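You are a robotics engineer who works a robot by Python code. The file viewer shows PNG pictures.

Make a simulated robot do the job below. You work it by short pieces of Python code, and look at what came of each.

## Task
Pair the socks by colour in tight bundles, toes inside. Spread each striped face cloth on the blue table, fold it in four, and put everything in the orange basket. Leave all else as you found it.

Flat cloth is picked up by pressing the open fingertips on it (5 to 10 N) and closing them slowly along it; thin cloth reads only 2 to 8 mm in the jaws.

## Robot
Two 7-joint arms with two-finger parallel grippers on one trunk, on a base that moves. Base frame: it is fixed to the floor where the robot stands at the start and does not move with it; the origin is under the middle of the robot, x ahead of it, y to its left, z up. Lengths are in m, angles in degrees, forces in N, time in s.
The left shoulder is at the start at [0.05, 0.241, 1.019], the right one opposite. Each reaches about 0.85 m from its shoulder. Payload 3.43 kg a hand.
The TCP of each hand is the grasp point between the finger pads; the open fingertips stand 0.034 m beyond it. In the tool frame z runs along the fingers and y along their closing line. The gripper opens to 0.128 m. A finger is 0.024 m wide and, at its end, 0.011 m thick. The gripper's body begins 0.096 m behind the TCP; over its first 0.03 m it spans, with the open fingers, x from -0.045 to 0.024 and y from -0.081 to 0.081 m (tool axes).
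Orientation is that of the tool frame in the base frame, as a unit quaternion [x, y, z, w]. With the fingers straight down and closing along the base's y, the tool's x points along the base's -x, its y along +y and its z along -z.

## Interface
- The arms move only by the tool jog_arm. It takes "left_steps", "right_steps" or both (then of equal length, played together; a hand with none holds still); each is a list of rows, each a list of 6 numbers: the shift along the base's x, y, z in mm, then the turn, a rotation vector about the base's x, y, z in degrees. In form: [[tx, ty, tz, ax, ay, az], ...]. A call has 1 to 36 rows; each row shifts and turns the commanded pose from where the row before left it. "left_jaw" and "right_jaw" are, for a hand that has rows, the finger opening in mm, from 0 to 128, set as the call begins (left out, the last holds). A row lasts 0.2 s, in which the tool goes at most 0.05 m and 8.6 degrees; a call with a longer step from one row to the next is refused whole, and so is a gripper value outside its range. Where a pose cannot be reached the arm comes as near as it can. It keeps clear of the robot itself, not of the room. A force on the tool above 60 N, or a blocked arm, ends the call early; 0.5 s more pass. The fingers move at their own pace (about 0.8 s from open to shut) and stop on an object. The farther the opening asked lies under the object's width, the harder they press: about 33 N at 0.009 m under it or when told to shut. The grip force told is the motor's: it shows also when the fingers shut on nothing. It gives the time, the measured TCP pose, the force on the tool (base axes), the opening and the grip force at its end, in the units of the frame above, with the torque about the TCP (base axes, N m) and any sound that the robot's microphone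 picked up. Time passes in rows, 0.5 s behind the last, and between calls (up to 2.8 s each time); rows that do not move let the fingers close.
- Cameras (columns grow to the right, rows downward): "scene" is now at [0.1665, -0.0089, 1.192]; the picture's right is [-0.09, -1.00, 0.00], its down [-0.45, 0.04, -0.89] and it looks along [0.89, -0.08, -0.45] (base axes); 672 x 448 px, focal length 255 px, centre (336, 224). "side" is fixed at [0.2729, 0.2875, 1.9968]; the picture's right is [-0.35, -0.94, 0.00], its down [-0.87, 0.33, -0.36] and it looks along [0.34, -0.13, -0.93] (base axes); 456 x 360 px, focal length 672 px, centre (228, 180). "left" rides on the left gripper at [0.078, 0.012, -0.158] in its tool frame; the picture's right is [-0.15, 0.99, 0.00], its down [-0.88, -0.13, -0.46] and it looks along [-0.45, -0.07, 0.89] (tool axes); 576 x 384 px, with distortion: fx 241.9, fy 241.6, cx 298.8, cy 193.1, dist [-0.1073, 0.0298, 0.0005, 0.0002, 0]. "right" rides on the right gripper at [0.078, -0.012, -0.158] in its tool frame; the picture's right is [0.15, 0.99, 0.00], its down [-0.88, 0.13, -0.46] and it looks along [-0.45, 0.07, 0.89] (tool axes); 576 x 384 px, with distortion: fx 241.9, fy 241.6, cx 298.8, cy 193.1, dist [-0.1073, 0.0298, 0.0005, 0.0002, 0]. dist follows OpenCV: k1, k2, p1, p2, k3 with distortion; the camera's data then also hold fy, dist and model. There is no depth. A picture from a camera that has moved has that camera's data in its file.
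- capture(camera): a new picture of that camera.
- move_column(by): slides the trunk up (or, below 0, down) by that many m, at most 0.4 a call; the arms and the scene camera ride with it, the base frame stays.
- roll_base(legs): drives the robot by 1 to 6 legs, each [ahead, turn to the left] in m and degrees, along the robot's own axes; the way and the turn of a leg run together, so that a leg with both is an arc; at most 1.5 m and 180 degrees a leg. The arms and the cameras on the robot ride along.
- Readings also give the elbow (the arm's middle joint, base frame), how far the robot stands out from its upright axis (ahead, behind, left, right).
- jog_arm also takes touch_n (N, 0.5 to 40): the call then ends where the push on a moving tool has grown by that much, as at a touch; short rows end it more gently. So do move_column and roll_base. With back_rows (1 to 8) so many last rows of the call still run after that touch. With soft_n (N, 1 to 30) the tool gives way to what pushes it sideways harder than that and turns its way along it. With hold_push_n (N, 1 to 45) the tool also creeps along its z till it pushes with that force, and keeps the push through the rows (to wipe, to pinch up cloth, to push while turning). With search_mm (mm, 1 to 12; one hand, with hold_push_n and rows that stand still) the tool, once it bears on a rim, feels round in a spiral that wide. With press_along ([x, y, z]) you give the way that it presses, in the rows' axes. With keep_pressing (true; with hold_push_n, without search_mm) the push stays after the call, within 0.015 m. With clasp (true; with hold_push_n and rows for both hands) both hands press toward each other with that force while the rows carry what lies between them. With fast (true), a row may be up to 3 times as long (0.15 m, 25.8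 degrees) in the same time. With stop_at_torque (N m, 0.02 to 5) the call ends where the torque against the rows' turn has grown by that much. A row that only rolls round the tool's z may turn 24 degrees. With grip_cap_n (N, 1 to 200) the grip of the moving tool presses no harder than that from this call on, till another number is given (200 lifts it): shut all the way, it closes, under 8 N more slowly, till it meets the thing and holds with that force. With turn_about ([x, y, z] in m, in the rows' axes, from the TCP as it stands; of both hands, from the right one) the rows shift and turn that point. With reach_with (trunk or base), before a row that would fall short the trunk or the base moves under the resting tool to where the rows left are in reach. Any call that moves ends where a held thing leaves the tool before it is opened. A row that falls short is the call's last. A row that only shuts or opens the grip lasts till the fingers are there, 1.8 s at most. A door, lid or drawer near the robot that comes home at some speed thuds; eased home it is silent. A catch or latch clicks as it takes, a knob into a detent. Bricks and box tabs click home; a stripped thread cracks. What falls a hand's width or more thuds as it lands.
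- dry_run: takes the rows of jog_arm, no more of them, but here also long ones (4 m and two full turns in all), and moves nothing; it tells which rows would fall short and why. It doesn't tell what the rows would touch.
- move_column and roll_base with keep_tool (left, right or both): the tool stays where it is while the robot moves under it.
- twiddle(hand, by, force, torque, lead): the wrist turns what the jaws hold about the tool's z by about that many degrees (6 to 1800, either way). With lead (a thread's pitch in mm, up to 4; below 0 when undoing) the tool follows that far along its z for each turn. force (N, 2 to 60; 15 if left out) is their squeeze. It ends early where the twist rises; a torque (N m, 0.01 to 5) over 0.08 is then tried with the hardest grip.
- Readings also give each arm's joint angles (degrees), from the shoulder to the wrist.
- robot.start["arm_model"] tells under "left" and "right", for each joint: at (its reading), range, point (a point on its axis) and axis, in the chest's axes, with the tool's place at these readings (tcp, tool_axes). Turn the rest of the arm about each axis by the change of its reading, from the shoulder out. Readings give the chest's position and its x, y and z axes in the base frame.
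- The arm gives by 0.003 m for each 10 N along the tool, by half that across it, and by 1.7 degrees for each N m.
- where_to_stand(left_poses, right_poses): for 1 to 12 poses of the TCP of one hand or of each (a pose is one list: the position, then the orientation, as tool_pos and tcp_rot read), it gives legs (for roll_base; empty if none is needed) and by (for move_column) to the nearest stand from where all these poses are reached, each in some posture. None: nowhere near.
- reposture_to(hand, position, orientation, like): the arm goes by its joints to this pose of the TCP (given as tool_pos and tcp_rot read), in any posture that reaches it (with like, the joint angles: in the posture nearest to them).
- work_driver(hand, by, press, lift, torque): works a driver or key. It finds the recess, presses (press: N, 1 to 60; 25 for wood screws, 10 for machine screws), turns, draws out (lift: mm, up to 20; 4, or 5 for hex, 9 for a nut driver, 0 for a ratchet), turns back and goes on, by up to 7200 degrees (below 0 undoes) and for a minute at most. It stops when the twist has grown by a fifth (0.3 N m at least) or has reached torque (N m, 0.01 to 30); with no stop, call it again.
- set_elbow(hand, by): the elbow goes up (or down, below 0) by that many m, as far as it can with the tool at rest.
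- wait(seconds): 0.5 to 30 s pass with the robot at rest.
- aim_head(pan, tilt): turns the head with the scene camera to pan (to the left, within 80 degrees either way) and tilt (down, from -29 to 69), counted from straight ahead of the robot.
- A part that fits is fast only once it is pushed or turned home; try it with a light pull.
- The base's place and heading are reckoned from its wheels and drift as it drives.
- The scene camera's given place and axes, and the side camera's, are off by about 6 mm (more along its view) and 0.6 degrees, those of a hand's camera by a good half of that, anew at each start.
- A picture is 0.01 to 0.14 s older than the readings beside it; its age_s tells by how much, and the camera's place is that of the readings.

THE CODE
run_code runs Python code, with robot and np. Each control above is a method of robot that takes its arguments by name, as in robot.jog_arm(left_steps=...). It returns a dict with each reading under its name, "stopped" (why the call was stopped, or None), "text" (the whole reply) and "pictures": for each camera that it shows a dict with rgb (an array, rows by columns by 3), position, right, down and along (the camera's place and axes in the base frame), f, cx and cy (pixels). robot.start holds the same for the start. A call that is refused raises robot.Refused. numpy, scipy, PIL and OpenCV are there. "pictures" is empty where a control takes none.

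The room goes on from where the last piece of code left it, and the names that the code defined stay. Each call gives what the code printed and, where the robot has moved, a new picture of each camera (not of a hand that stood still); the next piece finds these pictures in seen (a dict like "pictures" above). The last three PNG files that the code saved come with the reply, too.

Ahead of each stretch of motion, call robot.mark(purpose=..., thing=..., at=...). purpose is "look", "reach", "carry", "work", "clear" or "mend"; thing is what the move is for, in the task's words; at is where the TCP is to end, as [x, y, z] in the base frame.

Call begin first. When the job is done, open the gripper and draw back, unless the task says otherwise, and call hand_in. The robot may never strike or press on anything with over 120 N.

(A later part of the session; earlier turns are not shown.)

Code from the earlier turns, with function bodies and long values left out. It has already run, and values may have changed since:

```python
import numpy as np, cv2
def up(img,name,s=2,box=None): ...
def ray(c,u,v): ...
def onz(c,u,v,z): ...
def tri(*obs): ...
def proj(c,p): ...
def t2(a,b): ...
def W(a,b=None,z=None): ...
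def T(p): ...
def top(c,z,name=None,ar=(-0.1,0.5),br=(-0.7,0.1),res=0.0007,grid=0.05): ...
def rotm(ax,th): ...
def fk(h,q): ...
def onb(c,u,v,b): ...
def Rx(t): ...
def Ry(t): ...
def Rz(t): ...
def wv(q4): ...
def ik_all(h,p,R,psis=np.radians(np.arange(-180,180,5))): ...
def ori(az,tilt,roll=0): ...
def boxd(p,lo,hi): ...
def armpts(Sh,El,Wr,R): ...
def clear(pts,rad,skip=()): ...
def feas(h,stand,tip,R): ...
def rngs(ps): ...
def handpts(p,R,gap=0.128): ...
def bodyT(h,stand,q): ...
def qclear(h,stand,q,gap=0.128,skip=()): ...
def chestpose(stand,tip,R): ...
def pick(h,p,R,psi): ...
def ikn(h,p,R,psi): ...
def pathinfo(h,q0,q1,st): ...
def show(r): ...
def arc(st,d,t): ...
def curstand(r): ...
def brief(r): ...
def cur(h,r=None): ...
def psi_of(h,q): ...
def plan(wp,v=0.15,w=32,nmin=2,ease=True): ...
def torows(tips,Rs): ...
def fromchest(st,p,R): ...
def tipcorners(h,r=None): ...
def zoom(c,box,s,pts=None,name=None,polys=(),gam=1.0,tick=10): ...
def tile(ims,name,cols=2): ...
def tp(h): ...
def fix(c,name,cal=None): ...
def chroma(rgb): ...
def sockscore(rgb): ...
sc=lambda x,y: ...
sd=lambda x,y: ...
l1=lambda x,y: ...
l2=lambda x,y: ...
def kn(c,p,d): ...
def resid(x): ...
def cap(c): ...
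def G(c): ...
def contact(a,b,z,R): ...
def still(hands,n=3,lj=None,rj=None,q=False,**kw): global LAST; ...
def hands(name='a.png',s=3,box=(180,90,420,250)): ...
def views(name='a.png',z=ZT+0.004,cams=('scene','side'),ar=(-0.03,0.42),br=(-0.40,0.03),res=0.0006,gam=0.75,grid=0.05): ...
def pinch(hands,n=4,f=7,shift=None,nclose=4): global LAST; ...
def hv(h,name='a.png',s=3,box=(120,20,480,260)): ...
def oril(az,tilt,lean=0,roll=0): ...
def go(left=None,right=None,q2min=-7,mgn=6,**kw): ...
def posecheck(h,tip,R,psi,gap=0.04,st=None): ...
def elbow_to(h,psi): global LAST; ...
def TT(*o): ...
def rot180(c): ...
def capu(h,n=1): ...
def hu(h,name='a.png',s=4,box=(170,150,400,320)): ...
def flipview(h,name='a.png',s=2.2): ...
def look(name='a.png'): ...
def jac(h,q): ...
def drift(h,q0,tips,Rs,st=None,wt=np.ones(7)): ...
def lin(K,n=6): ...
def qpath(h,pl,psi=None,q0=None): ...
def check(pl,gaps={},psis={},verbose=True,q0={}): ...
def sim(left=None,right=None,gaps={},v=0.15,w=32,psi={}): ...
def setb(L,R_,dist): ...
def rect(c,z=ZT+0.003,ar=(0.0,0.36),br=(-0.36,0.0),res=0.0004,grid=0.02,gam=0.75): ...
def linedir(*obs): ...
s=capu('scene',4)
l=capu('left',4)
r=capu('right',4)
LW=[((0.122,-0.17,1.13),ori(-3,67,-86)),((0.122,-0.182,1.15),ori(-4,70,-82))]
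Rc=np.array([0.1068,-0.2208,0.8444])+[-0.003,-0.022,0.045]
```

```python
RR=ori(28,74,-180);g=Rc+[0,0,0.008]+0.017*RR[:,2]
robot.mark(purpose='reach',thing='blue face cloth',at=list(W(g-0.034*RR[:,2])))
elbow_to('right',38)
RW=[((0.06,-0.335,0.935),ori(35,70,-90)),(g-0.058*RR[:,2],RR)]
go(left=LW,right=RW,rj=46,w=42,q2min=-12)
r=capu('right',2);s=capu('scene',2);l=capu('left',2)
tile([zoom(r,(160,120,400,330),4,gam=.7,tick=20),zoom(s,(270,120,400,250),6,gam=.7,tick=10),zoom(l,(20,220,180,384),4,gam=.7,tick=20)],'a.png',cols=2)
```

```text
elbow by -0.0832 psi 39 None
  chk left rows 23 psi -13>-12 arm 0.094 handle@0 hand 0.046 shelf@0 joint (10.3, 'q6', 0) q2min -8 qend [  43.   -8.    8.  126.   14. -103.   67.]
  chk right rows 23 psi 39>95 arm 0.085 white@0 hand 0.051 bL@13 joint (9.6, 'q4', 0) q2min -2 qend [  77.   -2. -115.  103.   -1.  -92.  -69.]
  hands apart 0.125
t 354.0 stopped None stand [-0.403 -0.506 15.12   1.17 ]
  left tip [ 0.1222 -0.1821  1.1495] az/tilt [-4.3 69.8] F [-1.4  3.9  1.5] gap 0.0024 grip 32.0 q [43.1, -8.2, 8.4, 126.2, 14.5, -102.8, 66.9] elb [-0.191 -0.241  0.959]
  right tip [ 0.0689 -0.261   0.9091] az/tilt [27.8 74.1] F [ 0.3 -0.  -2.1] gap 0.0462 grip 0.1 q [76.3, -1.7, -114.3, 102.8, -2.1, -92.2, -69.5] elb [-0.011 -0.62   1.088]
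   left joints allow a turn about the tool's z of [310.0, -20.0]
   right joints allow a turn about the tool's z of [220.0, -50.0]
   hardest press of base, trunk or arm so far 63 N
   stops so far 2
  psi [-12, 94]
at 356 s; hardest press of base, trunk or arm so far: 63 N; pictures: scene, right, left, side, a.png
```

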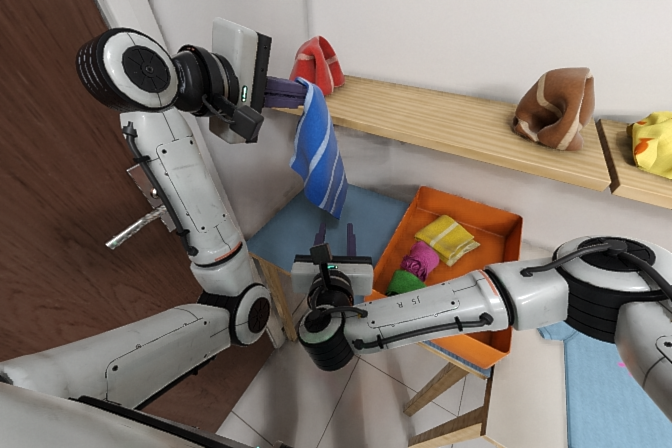

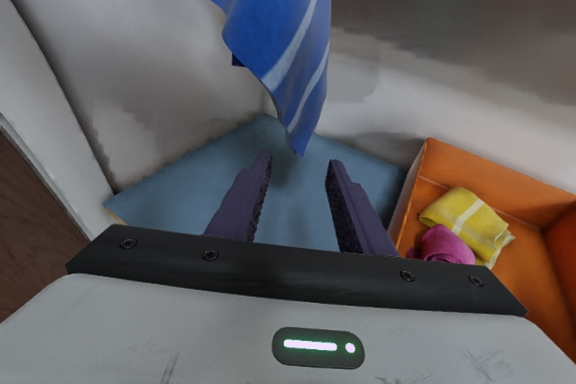

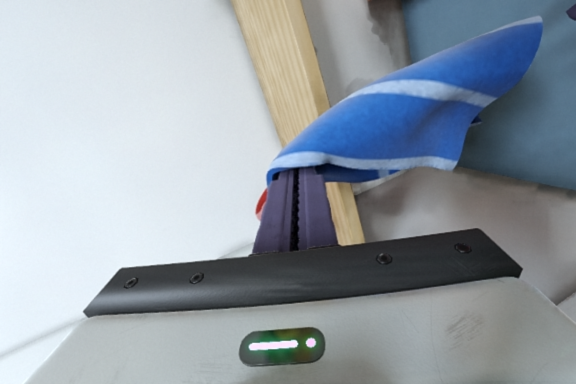

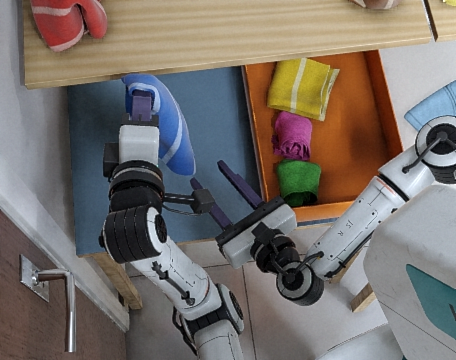

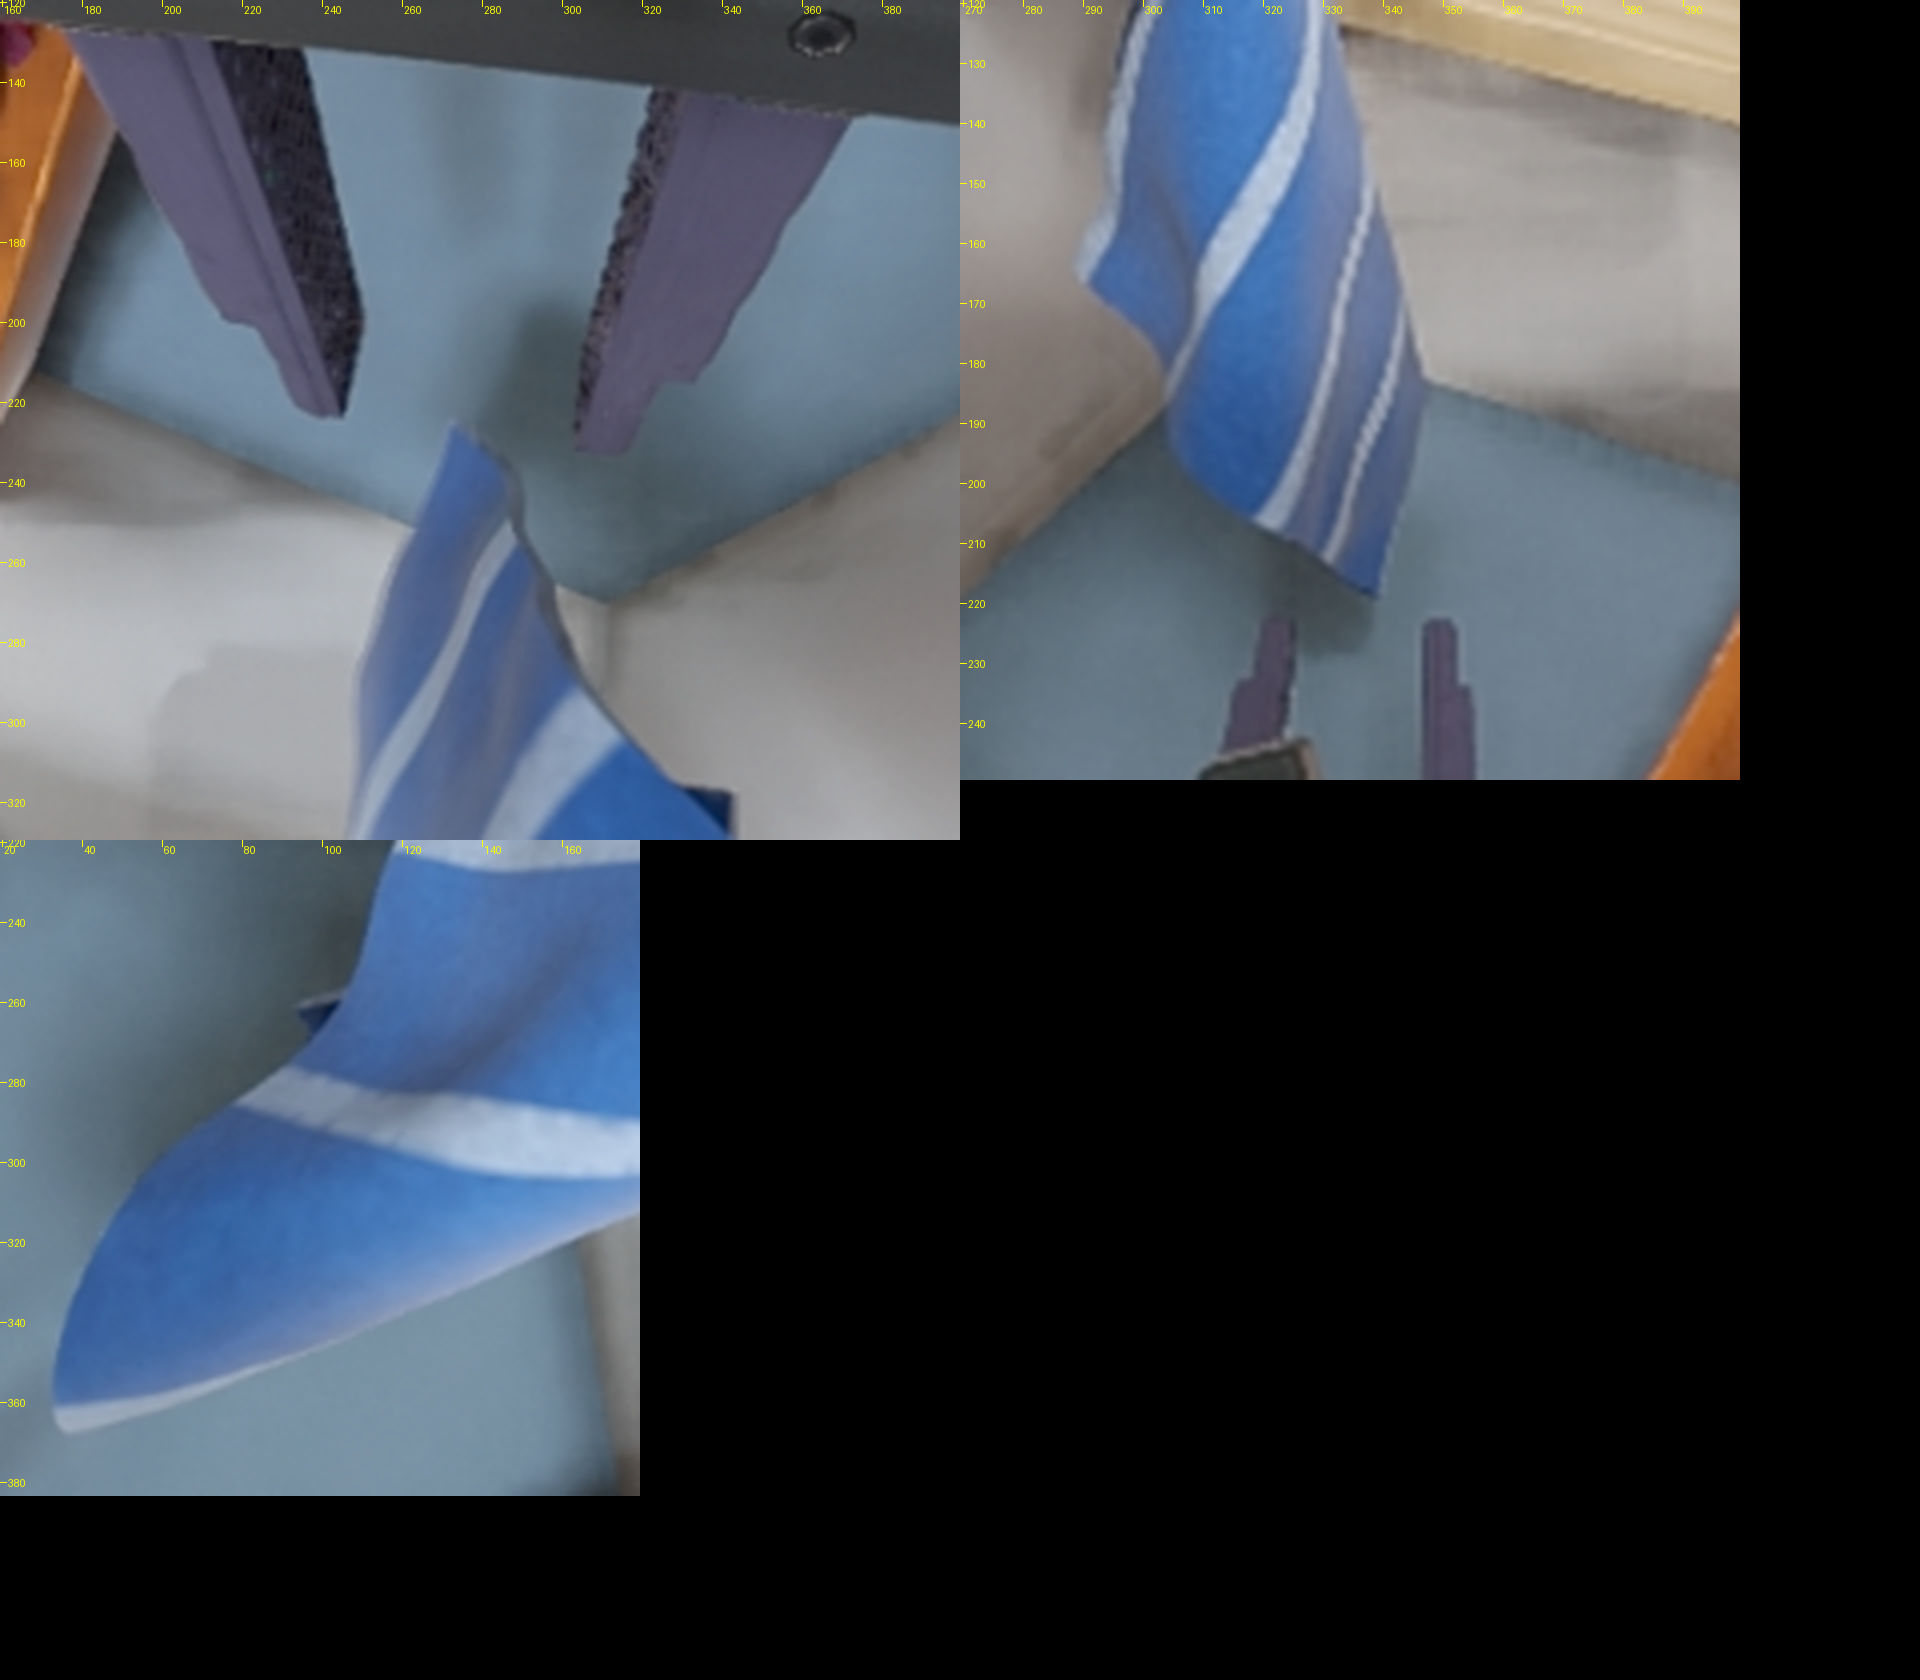

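```python
print(TT((r,273,225),(s,339,219.5)),Rc,proj(r,[W(Rc)]),proj(s,[W(Rc)]))
print('stripe3',TT((r,288,251),(s,331,212.5)),'stripe2',TT((r,310,297),(s,321,206.5),(l,33,364)))
```

```text
(array([ 0.0994, -0.2515,  0.9013]), [0.0002, 0.0002]) [ 0.1038 -0.2428  0.8894] [[280.0574 220.8042]] [[336.7481 220.6514]]
stripe3 (array([ 0.0822, -0.241 ,  0.9324]), [0.0001, 0.0001]) stripe2 (array([ 0.046 , -0.2403,  0.9789]), [0.0012, 0.0007, 0.0011])
at 356 s; hardest press of base, trunk or arm so far: 63 N; pictures: none, as the robot has not moved
```

```python
o,dv=ray(r,273,225);P=np.array([T(o+dv*k) for k in np.arange(0.2,0.3,0.002)]);Rc=P[np.argmin(abs(np.linalg.norm(P-[0.0822,-0.241,0.9324],axis=1)-0.048)+(P[:,0]<0.09))];print(Rc)
g=Rc+[0,0.002,0.009]+0.016*RR[:,2]
go(right=[(g,RR)],v=0.08)
r=capu('right',2);i1=zoom(r,(190,150,370,300),4,gam=.7,tick=20)
still(['right'],5,rj=0)
r=capu('right',2);tile([i1,zoom(r,(190,150,370,300),4,gam=.7,tick=20)],'a.png')
```

```text
[ 0.1101 -0.2469  0.8933]
  chk right rows 5 psi 94>97 arm 0.078 bF@5 hand 0.046 bL@5 joint (21.0, 'q2', 5) q2min -2 qend [  77.   -2. -114.   91.   -1.  -80.  -70.]
  hands apart 0.126
t 357.2 stopped None stand [-0.403 -0.506 15.12   1.17 ]
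  left tip [ 0.1222 -0.1821  1.1496] az/tilt [-4.3 69.8] F [-1.4  3.5  1.7] gap 0.0024 grip 32.3 q [43.0, -8.2, 8.4, 126.2, 14.5, -102.8, 66.9] elb [-0.191 -0.241  0.959]
  right tip [ 0.1242 -0.238   0.8978] az/tilt [28.4 74.1] F [-0.7  1.8 -2. ] gap 0.0462 grip 0.0 q [77.0, -1.8, -114.1, 91.4, -1.6, -80.1, -68.8] elb [-0.01  -0.62   1.092]
   right joints allow a turn about the tool's z of [220.0, -90.0]
   hardest press of base, trunk or arm so far 63 N
   stops so far 2
  psi [-12, 98]
t 360.0 stopped None stand [-0.403 -0.505 15.12   1.17 ]
  left tip [ 0.1222 -0.1821  1.1496] az/tilt [-4.3 69.8] F [-1.4  3.6  1.7] gap 0.0024 grip 32.1 q [43.0, -8.2, 8.4, 126.2, 14.5, -102.8, 67.0] elb [-0.191 -0.241  0.959]
  right tip [ 0.1241 -0.2378  0.8978] az/tilt [28.4 74.1] F [-0.8  1.8 -2.1] gap 0.0031 grip 24.4 q [77.0, -1.8, -114.1, 91.4, -1.6, -80.0, -68.8] elb [-0.01  -0.62   1.092]
   right joints allow a turn about the tool's z of [220.0, -90.0]
   hardest press of base, trunk or arm so far 63 N
   stops so far 2
at 360 s; hardest press of base, trunk or arm so far: 63 N; pictures: scene, right, side, a.png
```

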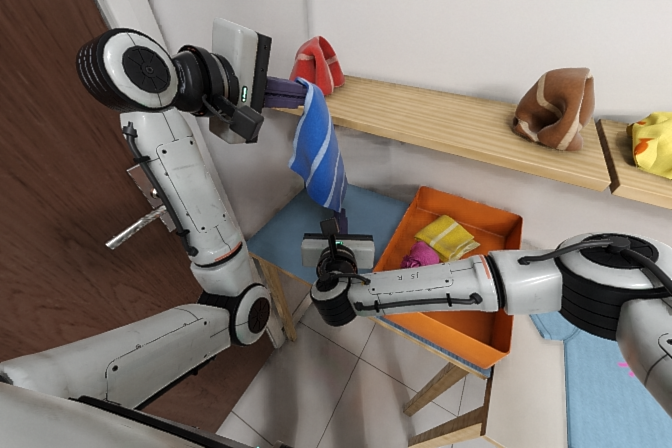

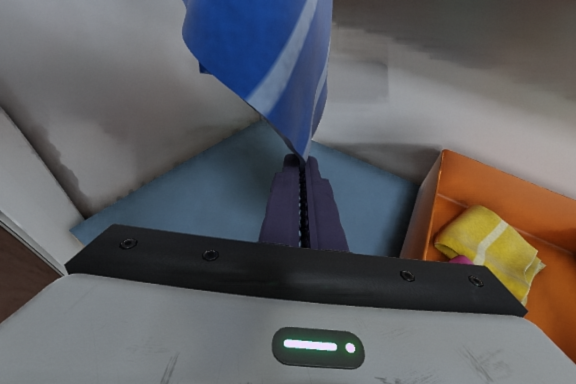

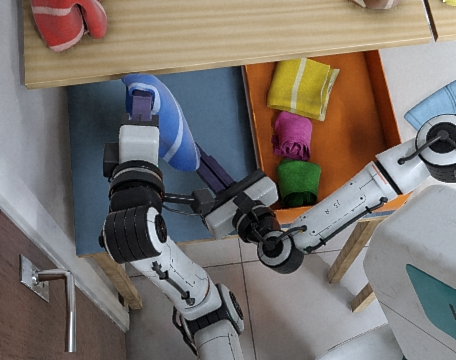

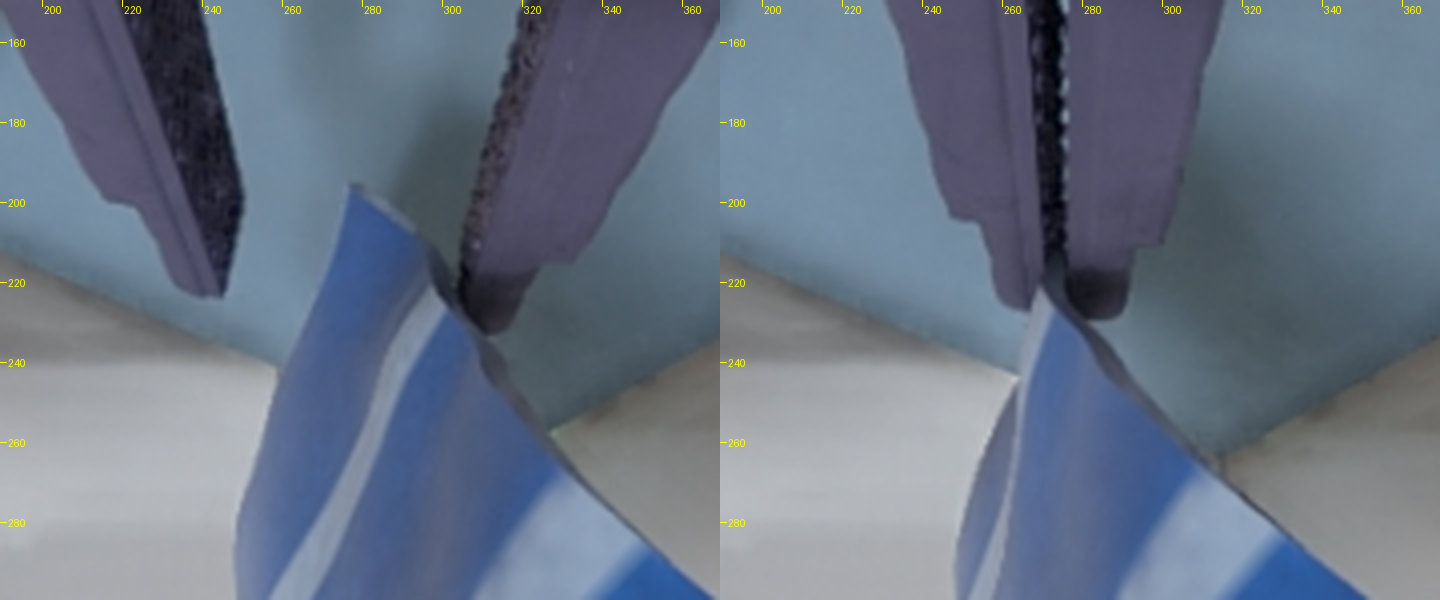

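```python
LA=[((0.118,-0.225,1.17),ori(-4,74,-40)),((0.112,-0.285,1.195),ori(-6,79,0))]
RA_=[((0.118,-0.23,0.93),ori(34,74,-148)),((0.11,-0.222,0.965),ori(40,74,-115))]
LB=[((0.095,-0.25,1.19),ori(-4,78,0)),((0.09,-0.16,1.12),ori(3,73,0)),((0.075,-0.15,1.0),ori(3,68,0)),((0.06,-0.165,0.92),ori(0,67,0))]
RB_=[((0.11,-0.23,0.97),ori(40,74,-108)),((0.11,-0.265,1.0),ori(40,74,-85)),((0.11,-0.29,1.07),ori(42,75,-45)),((0.115,-0.29,1.135),ori(44,76,0))]
sim(LA,RA_,w=42);sim(LA+LB,RA_+RB_,w=42,gaps={'left':36});
```

```text
chk left rows 12 psi -12>26 arm 0.011 handle@12 hand 0.068 shelf@0 joint (10.4, 'q4', 12) q2min -8 qend [ 47.  13. -22. 134.  17. -91.  23.]
  chk right rows 12 psi 98>75 arm 0.077 bF@0 hand 0.045 bL@1 joint (21.2, 'q2', 0) q2min -2 qend [ 67.   9. -91. 102.  -6. -69. -31.]
  hands apart 0.064
  chk left rows 27 psi -12>30 arm -0.015 handle@13 hand 0.022 handle@22 joint (7.3, 'q4', 13) q2min -8 qend [ -4.  26.  -6. 132.  19. -54.  10.]
  chk right rows 27 psi 98>31 arm 0.066 bF@27 hand 0.045 bL@1 joint (21.2, 'q2', 0) q2min -2 qend [ 47.   2. -43. 121.   6. -81.  30.]
  hands apart 0.064
at 360 s; hardest press of base, trunk or arm so far: 63 N; pictures: none, as the robot has not moved
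```

```python
robot.mark(purpose='work',thing='blue face cloth',at=list(W(np.array([0.09,-0.31,1.14]))))
LA=[((0.12,-0.225,1.17),ori(-5,74,-50)),((0.116,-0.28,1.19),ori(-8,79,-22))]
go(left=LA,right=RA_,w=42,q2min=-10)
r=capu('right',2);s=capu('scene',2);d=capu('side',2)
tile([zoom(s,(280,60,420,250),5,gam=.7,tick=20),zoom(d,(150,50,300,200),6,gam=.7,tick=20)],'a.png')
LB=[((0.10,-0.245,1.185),ori(-6,78,-22)),((0.10,-0.17,1.11),ori(2,73,-20)),((0.08,-0.155,1.0),ori(3,68,-10)),((0.06,-0.165,0.92),ori(0,67,0))]
sim(LB,RB_,w=42,gaps={'left':36});sim(LB,RB_,w=42,gaps={'left':36},psi={'left':8});
```

```text
chk left rows 10 psi -12>15 arm 0.050 handle@10 hand 0.068 shelf@0 joint (11.2, 'q4', 10) q2min -8 qend [ 43.   6. -16. 133.  18. -91.  34.]
  chk right rows 10 psi 98>75 arm 0.077 bF@0 hand 0.045 bL@1 joint (21.2, 'q2', 0) q2min -2 qend [ 67.   9. -91. 102.  -6. -69. -31.]
  hands apart 0.062
t 362.5 stopped None stand [-0.403 -0.505 15.12   1.169]
  left tip [ 0.1159 -0.2803  1.1903] az/tilt [-8.  79.2] F [0.1 3.9 4. ] gap 0.0024 grip 32.3 q [42.6, 5.9, -15.6, 132.9, 17.4, -90.5, 34.5] elb [-0.21  -0.176  0.955]
  right tip [ 0.1099 -0.2226  0.9639] az/tilt [40.1 73.7] F [-0.2  2.6 -2.9] gap 0.0027 grip 23.4 q [66.3, 9.2, -90.8, 102.4, -6.2, -69.3, -31.6] elb [-0.011 -0.68   1.045]
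   left joints allow a turn about the tool's z of [320.0, -50.0]
   right joints allow a turn about the tool's z of [140.0, -160.0]
   hardest press of base, trunk or arm so far 63 N
   stops so far 2
  psi [15, 74]
  chk left rows 17 psi 15>29 arm 0.020 handle@5 hand 0.023 handle@14 joint (8.6, 'q4', 2) q2min 6 qend [ -4.  26.  -6. 132.  19. -54.  10.]
  chk right rows 17 psi 74>31 arm 0.065 bF@17 hand 0.051 shelf@13 joint (22.6, 'q4', 13) q2min 2 qend [ 47.   2. -42. 121.   5. -81.  29.]
  hands apart 0.062
  chk left rows 17 psi 8>21 arm 0.048 handle@5 hand 0.023 handle@14 joint (8.6, 'q4', 2) q2min -0 qend [ -5.  19.  -2. 132.  21. -57.   1.]
  chk right rows 17 psi 74>31 arm 0.065 bF@17 hand 0.051 shelf@13 joint (22.6, 'q4', 13) q2min 2 qend [ 47.   2. -42. 121.   5. -81.  29.]
  hands apart 0.062
at 364 s; hardest press of base, trunk or arm so far: 63 N; pictures: scene, right, left, side, a.png
```

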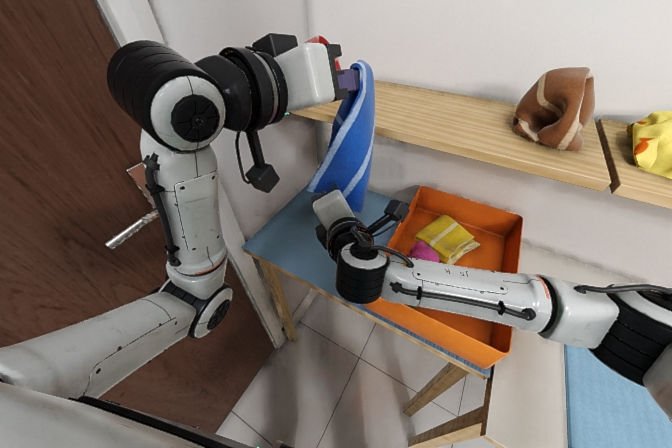

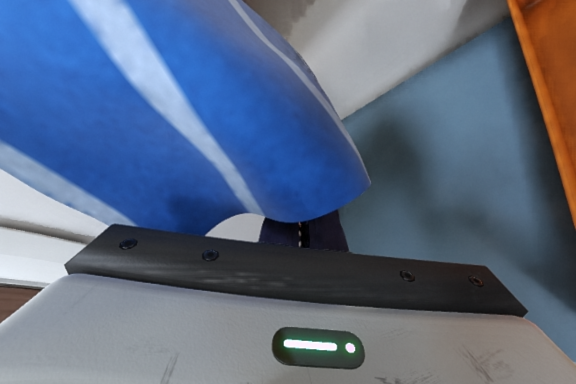

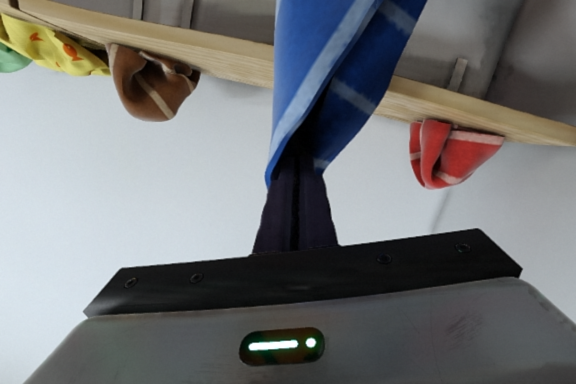

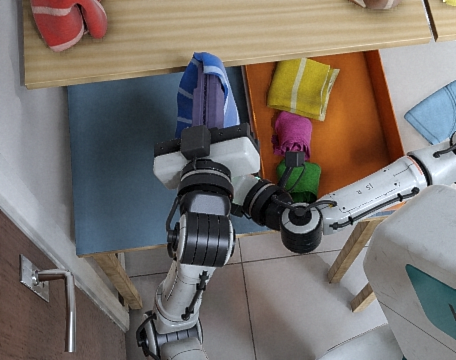

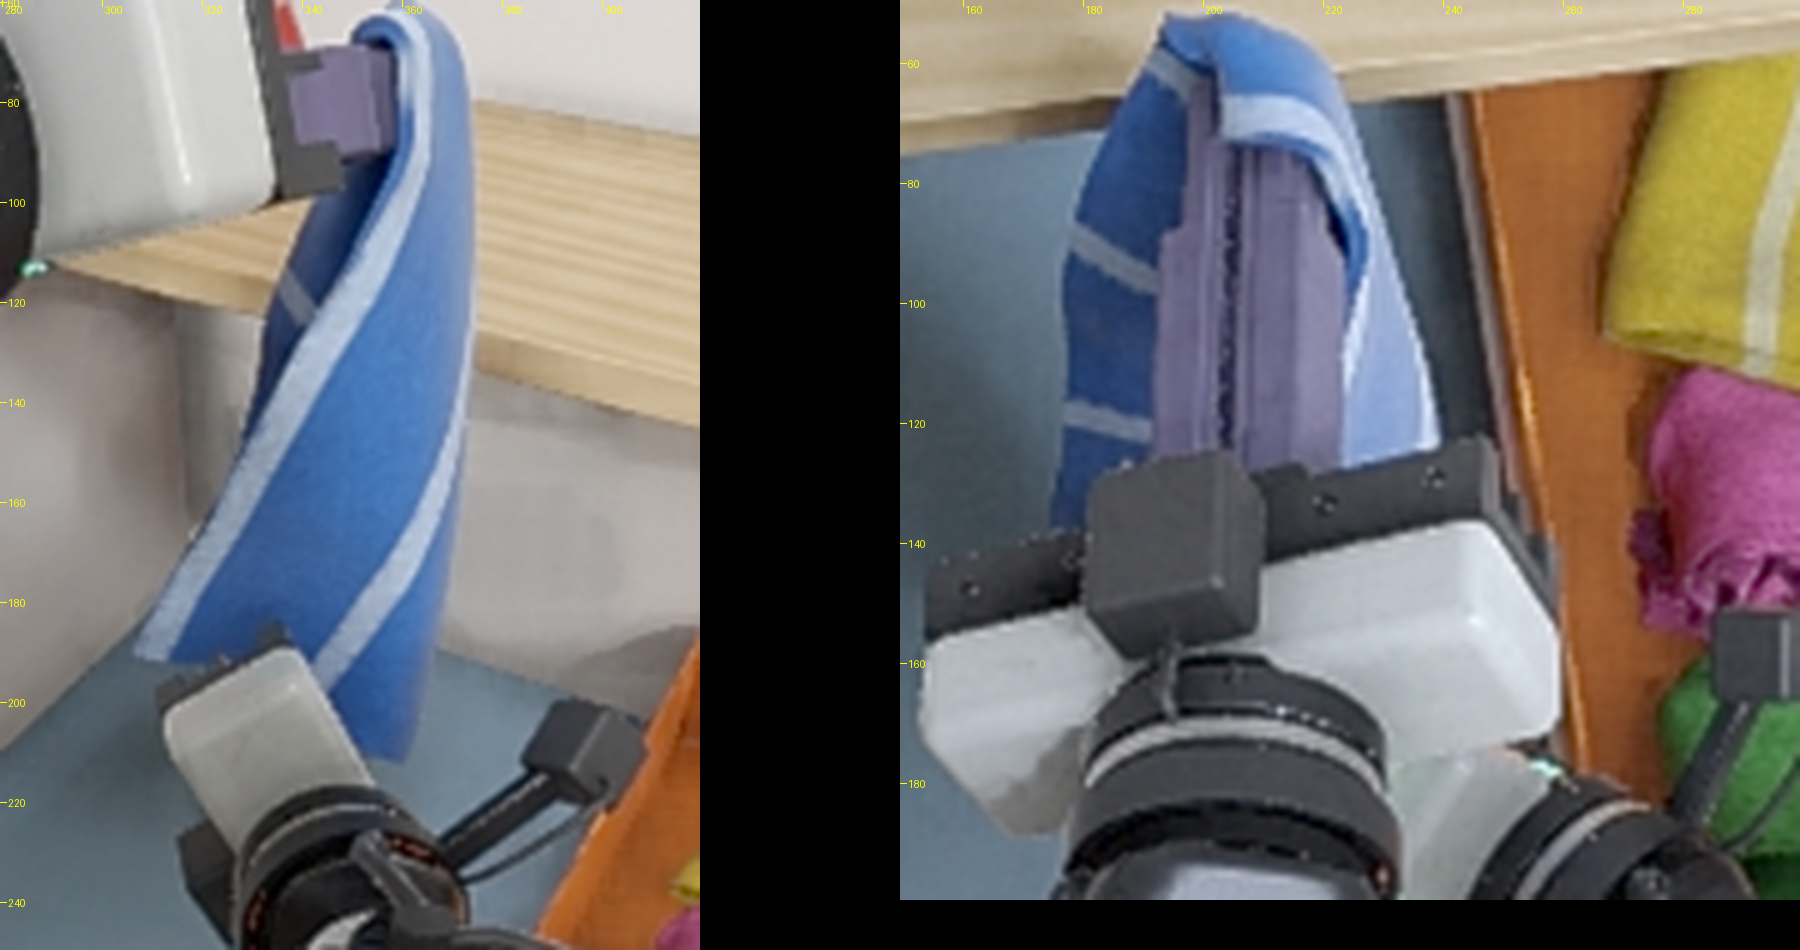

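```python
go(left=[((0.125,-0.325,1.18),ori(-14,79,-22))],right=[((0.10,-0.198,0.975),ori(44,74,-98))],q2min=-10)
elbow_to('left',10)
still(['left'],3,lj=36,q=True)
LB=[((0.10,-0.26,1.185),ori(-8,78,-22)),((0.10,-0.17,1.11),ori(2,73,-20)),((0.08,-0.155,1.0),ori(3,68,-10)),((0.06,-0.165,0.92),ori(0,67,0))]
RB_=[((0.10,-0.205,0.98),ori(44,74,-92)),((0.11,-0.255,1.01),ori(42,74,-72)),((0.11,-0.29,1.075),ori(42,75,-38)),((0.115,-0.29,1.14),ori(44,76,0))]
go(left=LB,right=RB_,w=42,q2min=-10)
r=capu('right',2);s=capu('scene',2);d=capu('side',2);l=capu('left',2)
tile([zoom(l,(240,60,576,384),2.6,gam=.7,tick=20),zoom(s,(290,100,420,280),5,gam=.7,tick=10),zoom(d,(140,60,270,190),6,gam=.7,tick=10),zoom(r,(170,170,400,384),3.6,gam=.7,tick=20)],'a.png',cols=2)
```

```text
chk left rows 4 psi 15>15 arm 0.050 handle@0 hand 0.087 shelf@4 joint (11.2, 'q4', 0) q2min 4 qend [ 42.   4. -19. 130.  19. -87.  33.]
  chk right rows 4 psi 74>68 arm 0.109 bF@4 hand 0.081 bF@0 joint (30.0, 'q2', 4) q2min 7 qend [ 62.   7. -85. 101.  -6. -65. -23.]
  hands apart 0.034
t 365.2 stopped None stand [-0.403 -0.505 15.12   1.169]
  left tip [ 0.1249 -0.3255  1.1801] az/tilt [-13.9  78.8] F [-1.2  4.6  4. ] gap 0.0024 grip 31.8 q [41.8, 3.6, -19.0, 130.3, 19.1, -87.0, 33.4] elb [-0.209 -0.19   0.951]
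  right tip [ 0.0999 -0.1974  0.9759] az/tilt [44.3 73.9] F [ 1.7  0.9 -2.6] gap 0.0027 grip 23.8 q [62.3, 7.1, -84.8, 100.6, -5.9, -64.9, -23.1] elb [-0.022 -0.671  1.027]
   left joints allow a turn about the tool's z of [330.0, -50.0]
   right joints allow a turn about the tool's z of [120.0, -170.0]
   hardest press of base, trunk or arm so far 63 N
   stops so far 2
  psi [16, 68]
elbow by -0.0056 psi 12 None
  chk left rows 17 psi 12>26 arm 0.032 handle@6 hand 0.023 handle@14 joint (8.6, 'q4', 3) q2min 1 qend [ -5.  22.  -4. 132.  20. -55.   6.]
  chk right rows 17 psi 68>29 arm 0.066 bF@17 hand 0.052 shelf@13 joint (22.6, 'q4', 13) q2min 1 qend [ 47.   1. -41. 121.   5. -82.  28.]
  hands apart 0.034
t 375.9 stopped None stand [-0.403 -0.505 15.12   1.169]
  left tip [ 0.0605 -0.1654  0.9199] az/tilt [-0.2 67.4] F [-0.8  3.4  2.4] gap 0.0364 grip 0.1 q [-4.9, 23.2, -4.3, 131.4, 19.7, -54.2, 6.3] elb [-0.454 -0.144  0.883]
  right tip [ 0.1147 -0.2893  1.1391] az/tilt [44.  75.7] F [-1.8  2.5 -3.3] gap 0.0027 grip 23.4 q [46.9, 0.9, -41.6, 120.6, 5.4, -82.3, 28.7] elb [-0.065 -0.655  0.968]
   left joints allow a turn about the tool's z of [260.0, -60.0]
   right joints allow a turn about the tool's z of [50.0, -340.0]
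   hardest press of base, trunk or arm so far 63 N
   stops so far 2
  psi [27, 30]
at 381 s; hardest press of base, trunk or arm so far: 63 N; pictures: scene, right, left, side, a.png
```

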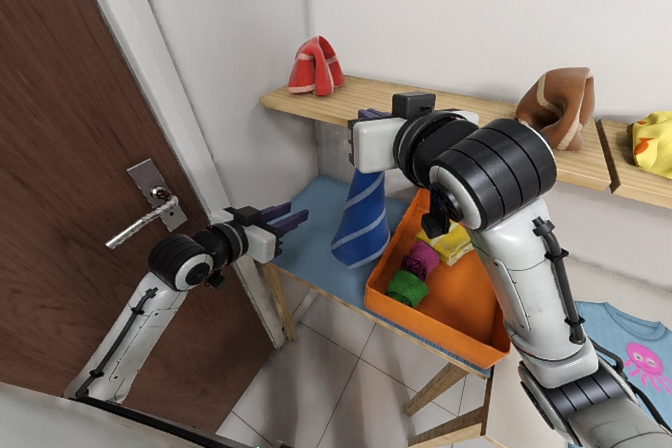

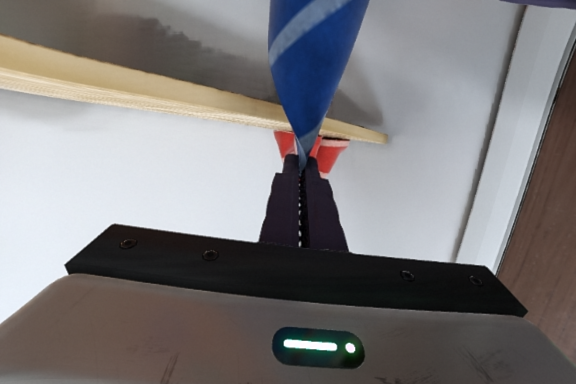

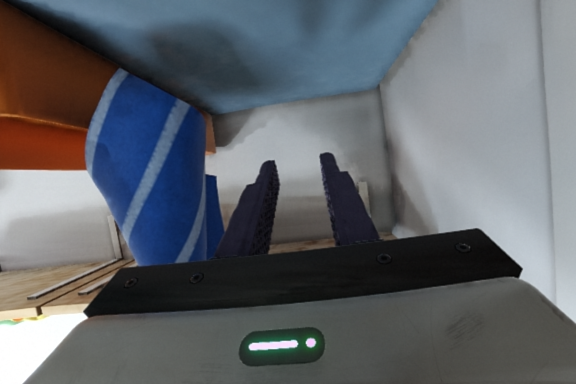

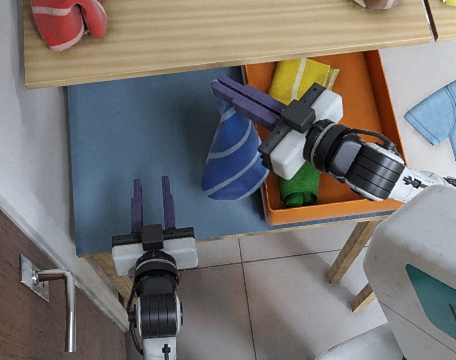

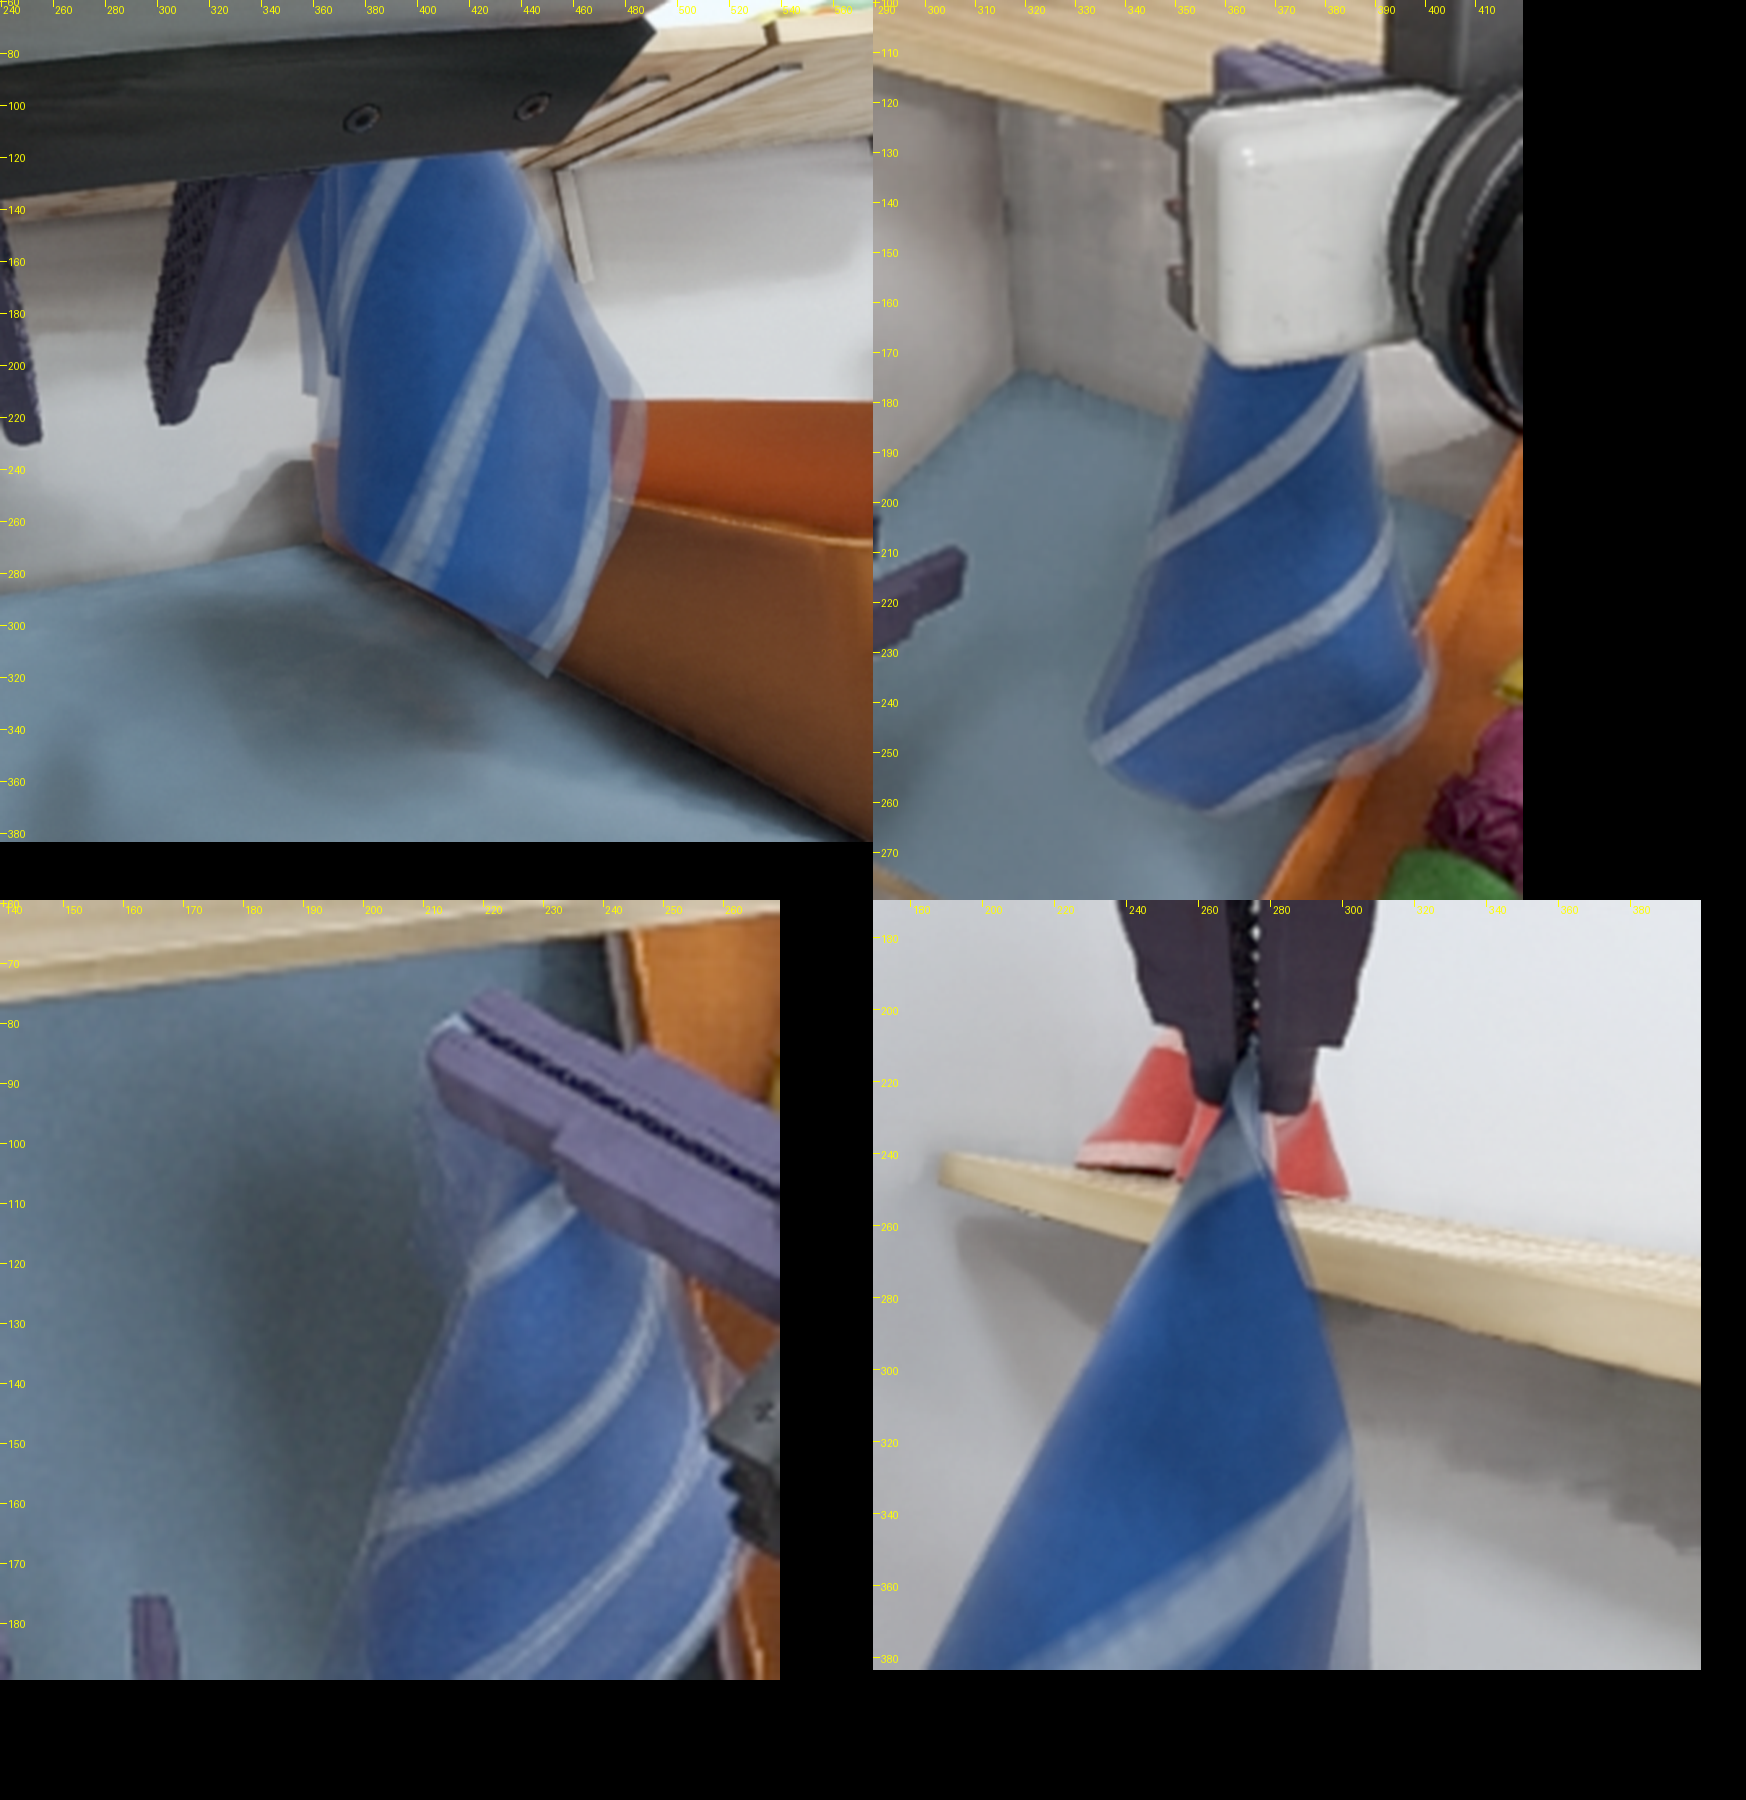

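```python
LAST=robot.wait(seconds=3)
r=capu('right',1);s=capu('scene',1);d=capu('side',1);l=capu('left',1)
tile([zoom(l,(320,100,520,340),4,gam=.7,tick=20),zoom(s,(320,160,420,275),8,gam=.7,tick=10),zoom(d,(190,60,290,210),6,gam=.7,tick=10)],'a.png',cols=3)
```

```text
at 389 s; hardest press of base, trunk or arm so far: 63 N; pictures: scene, side
```

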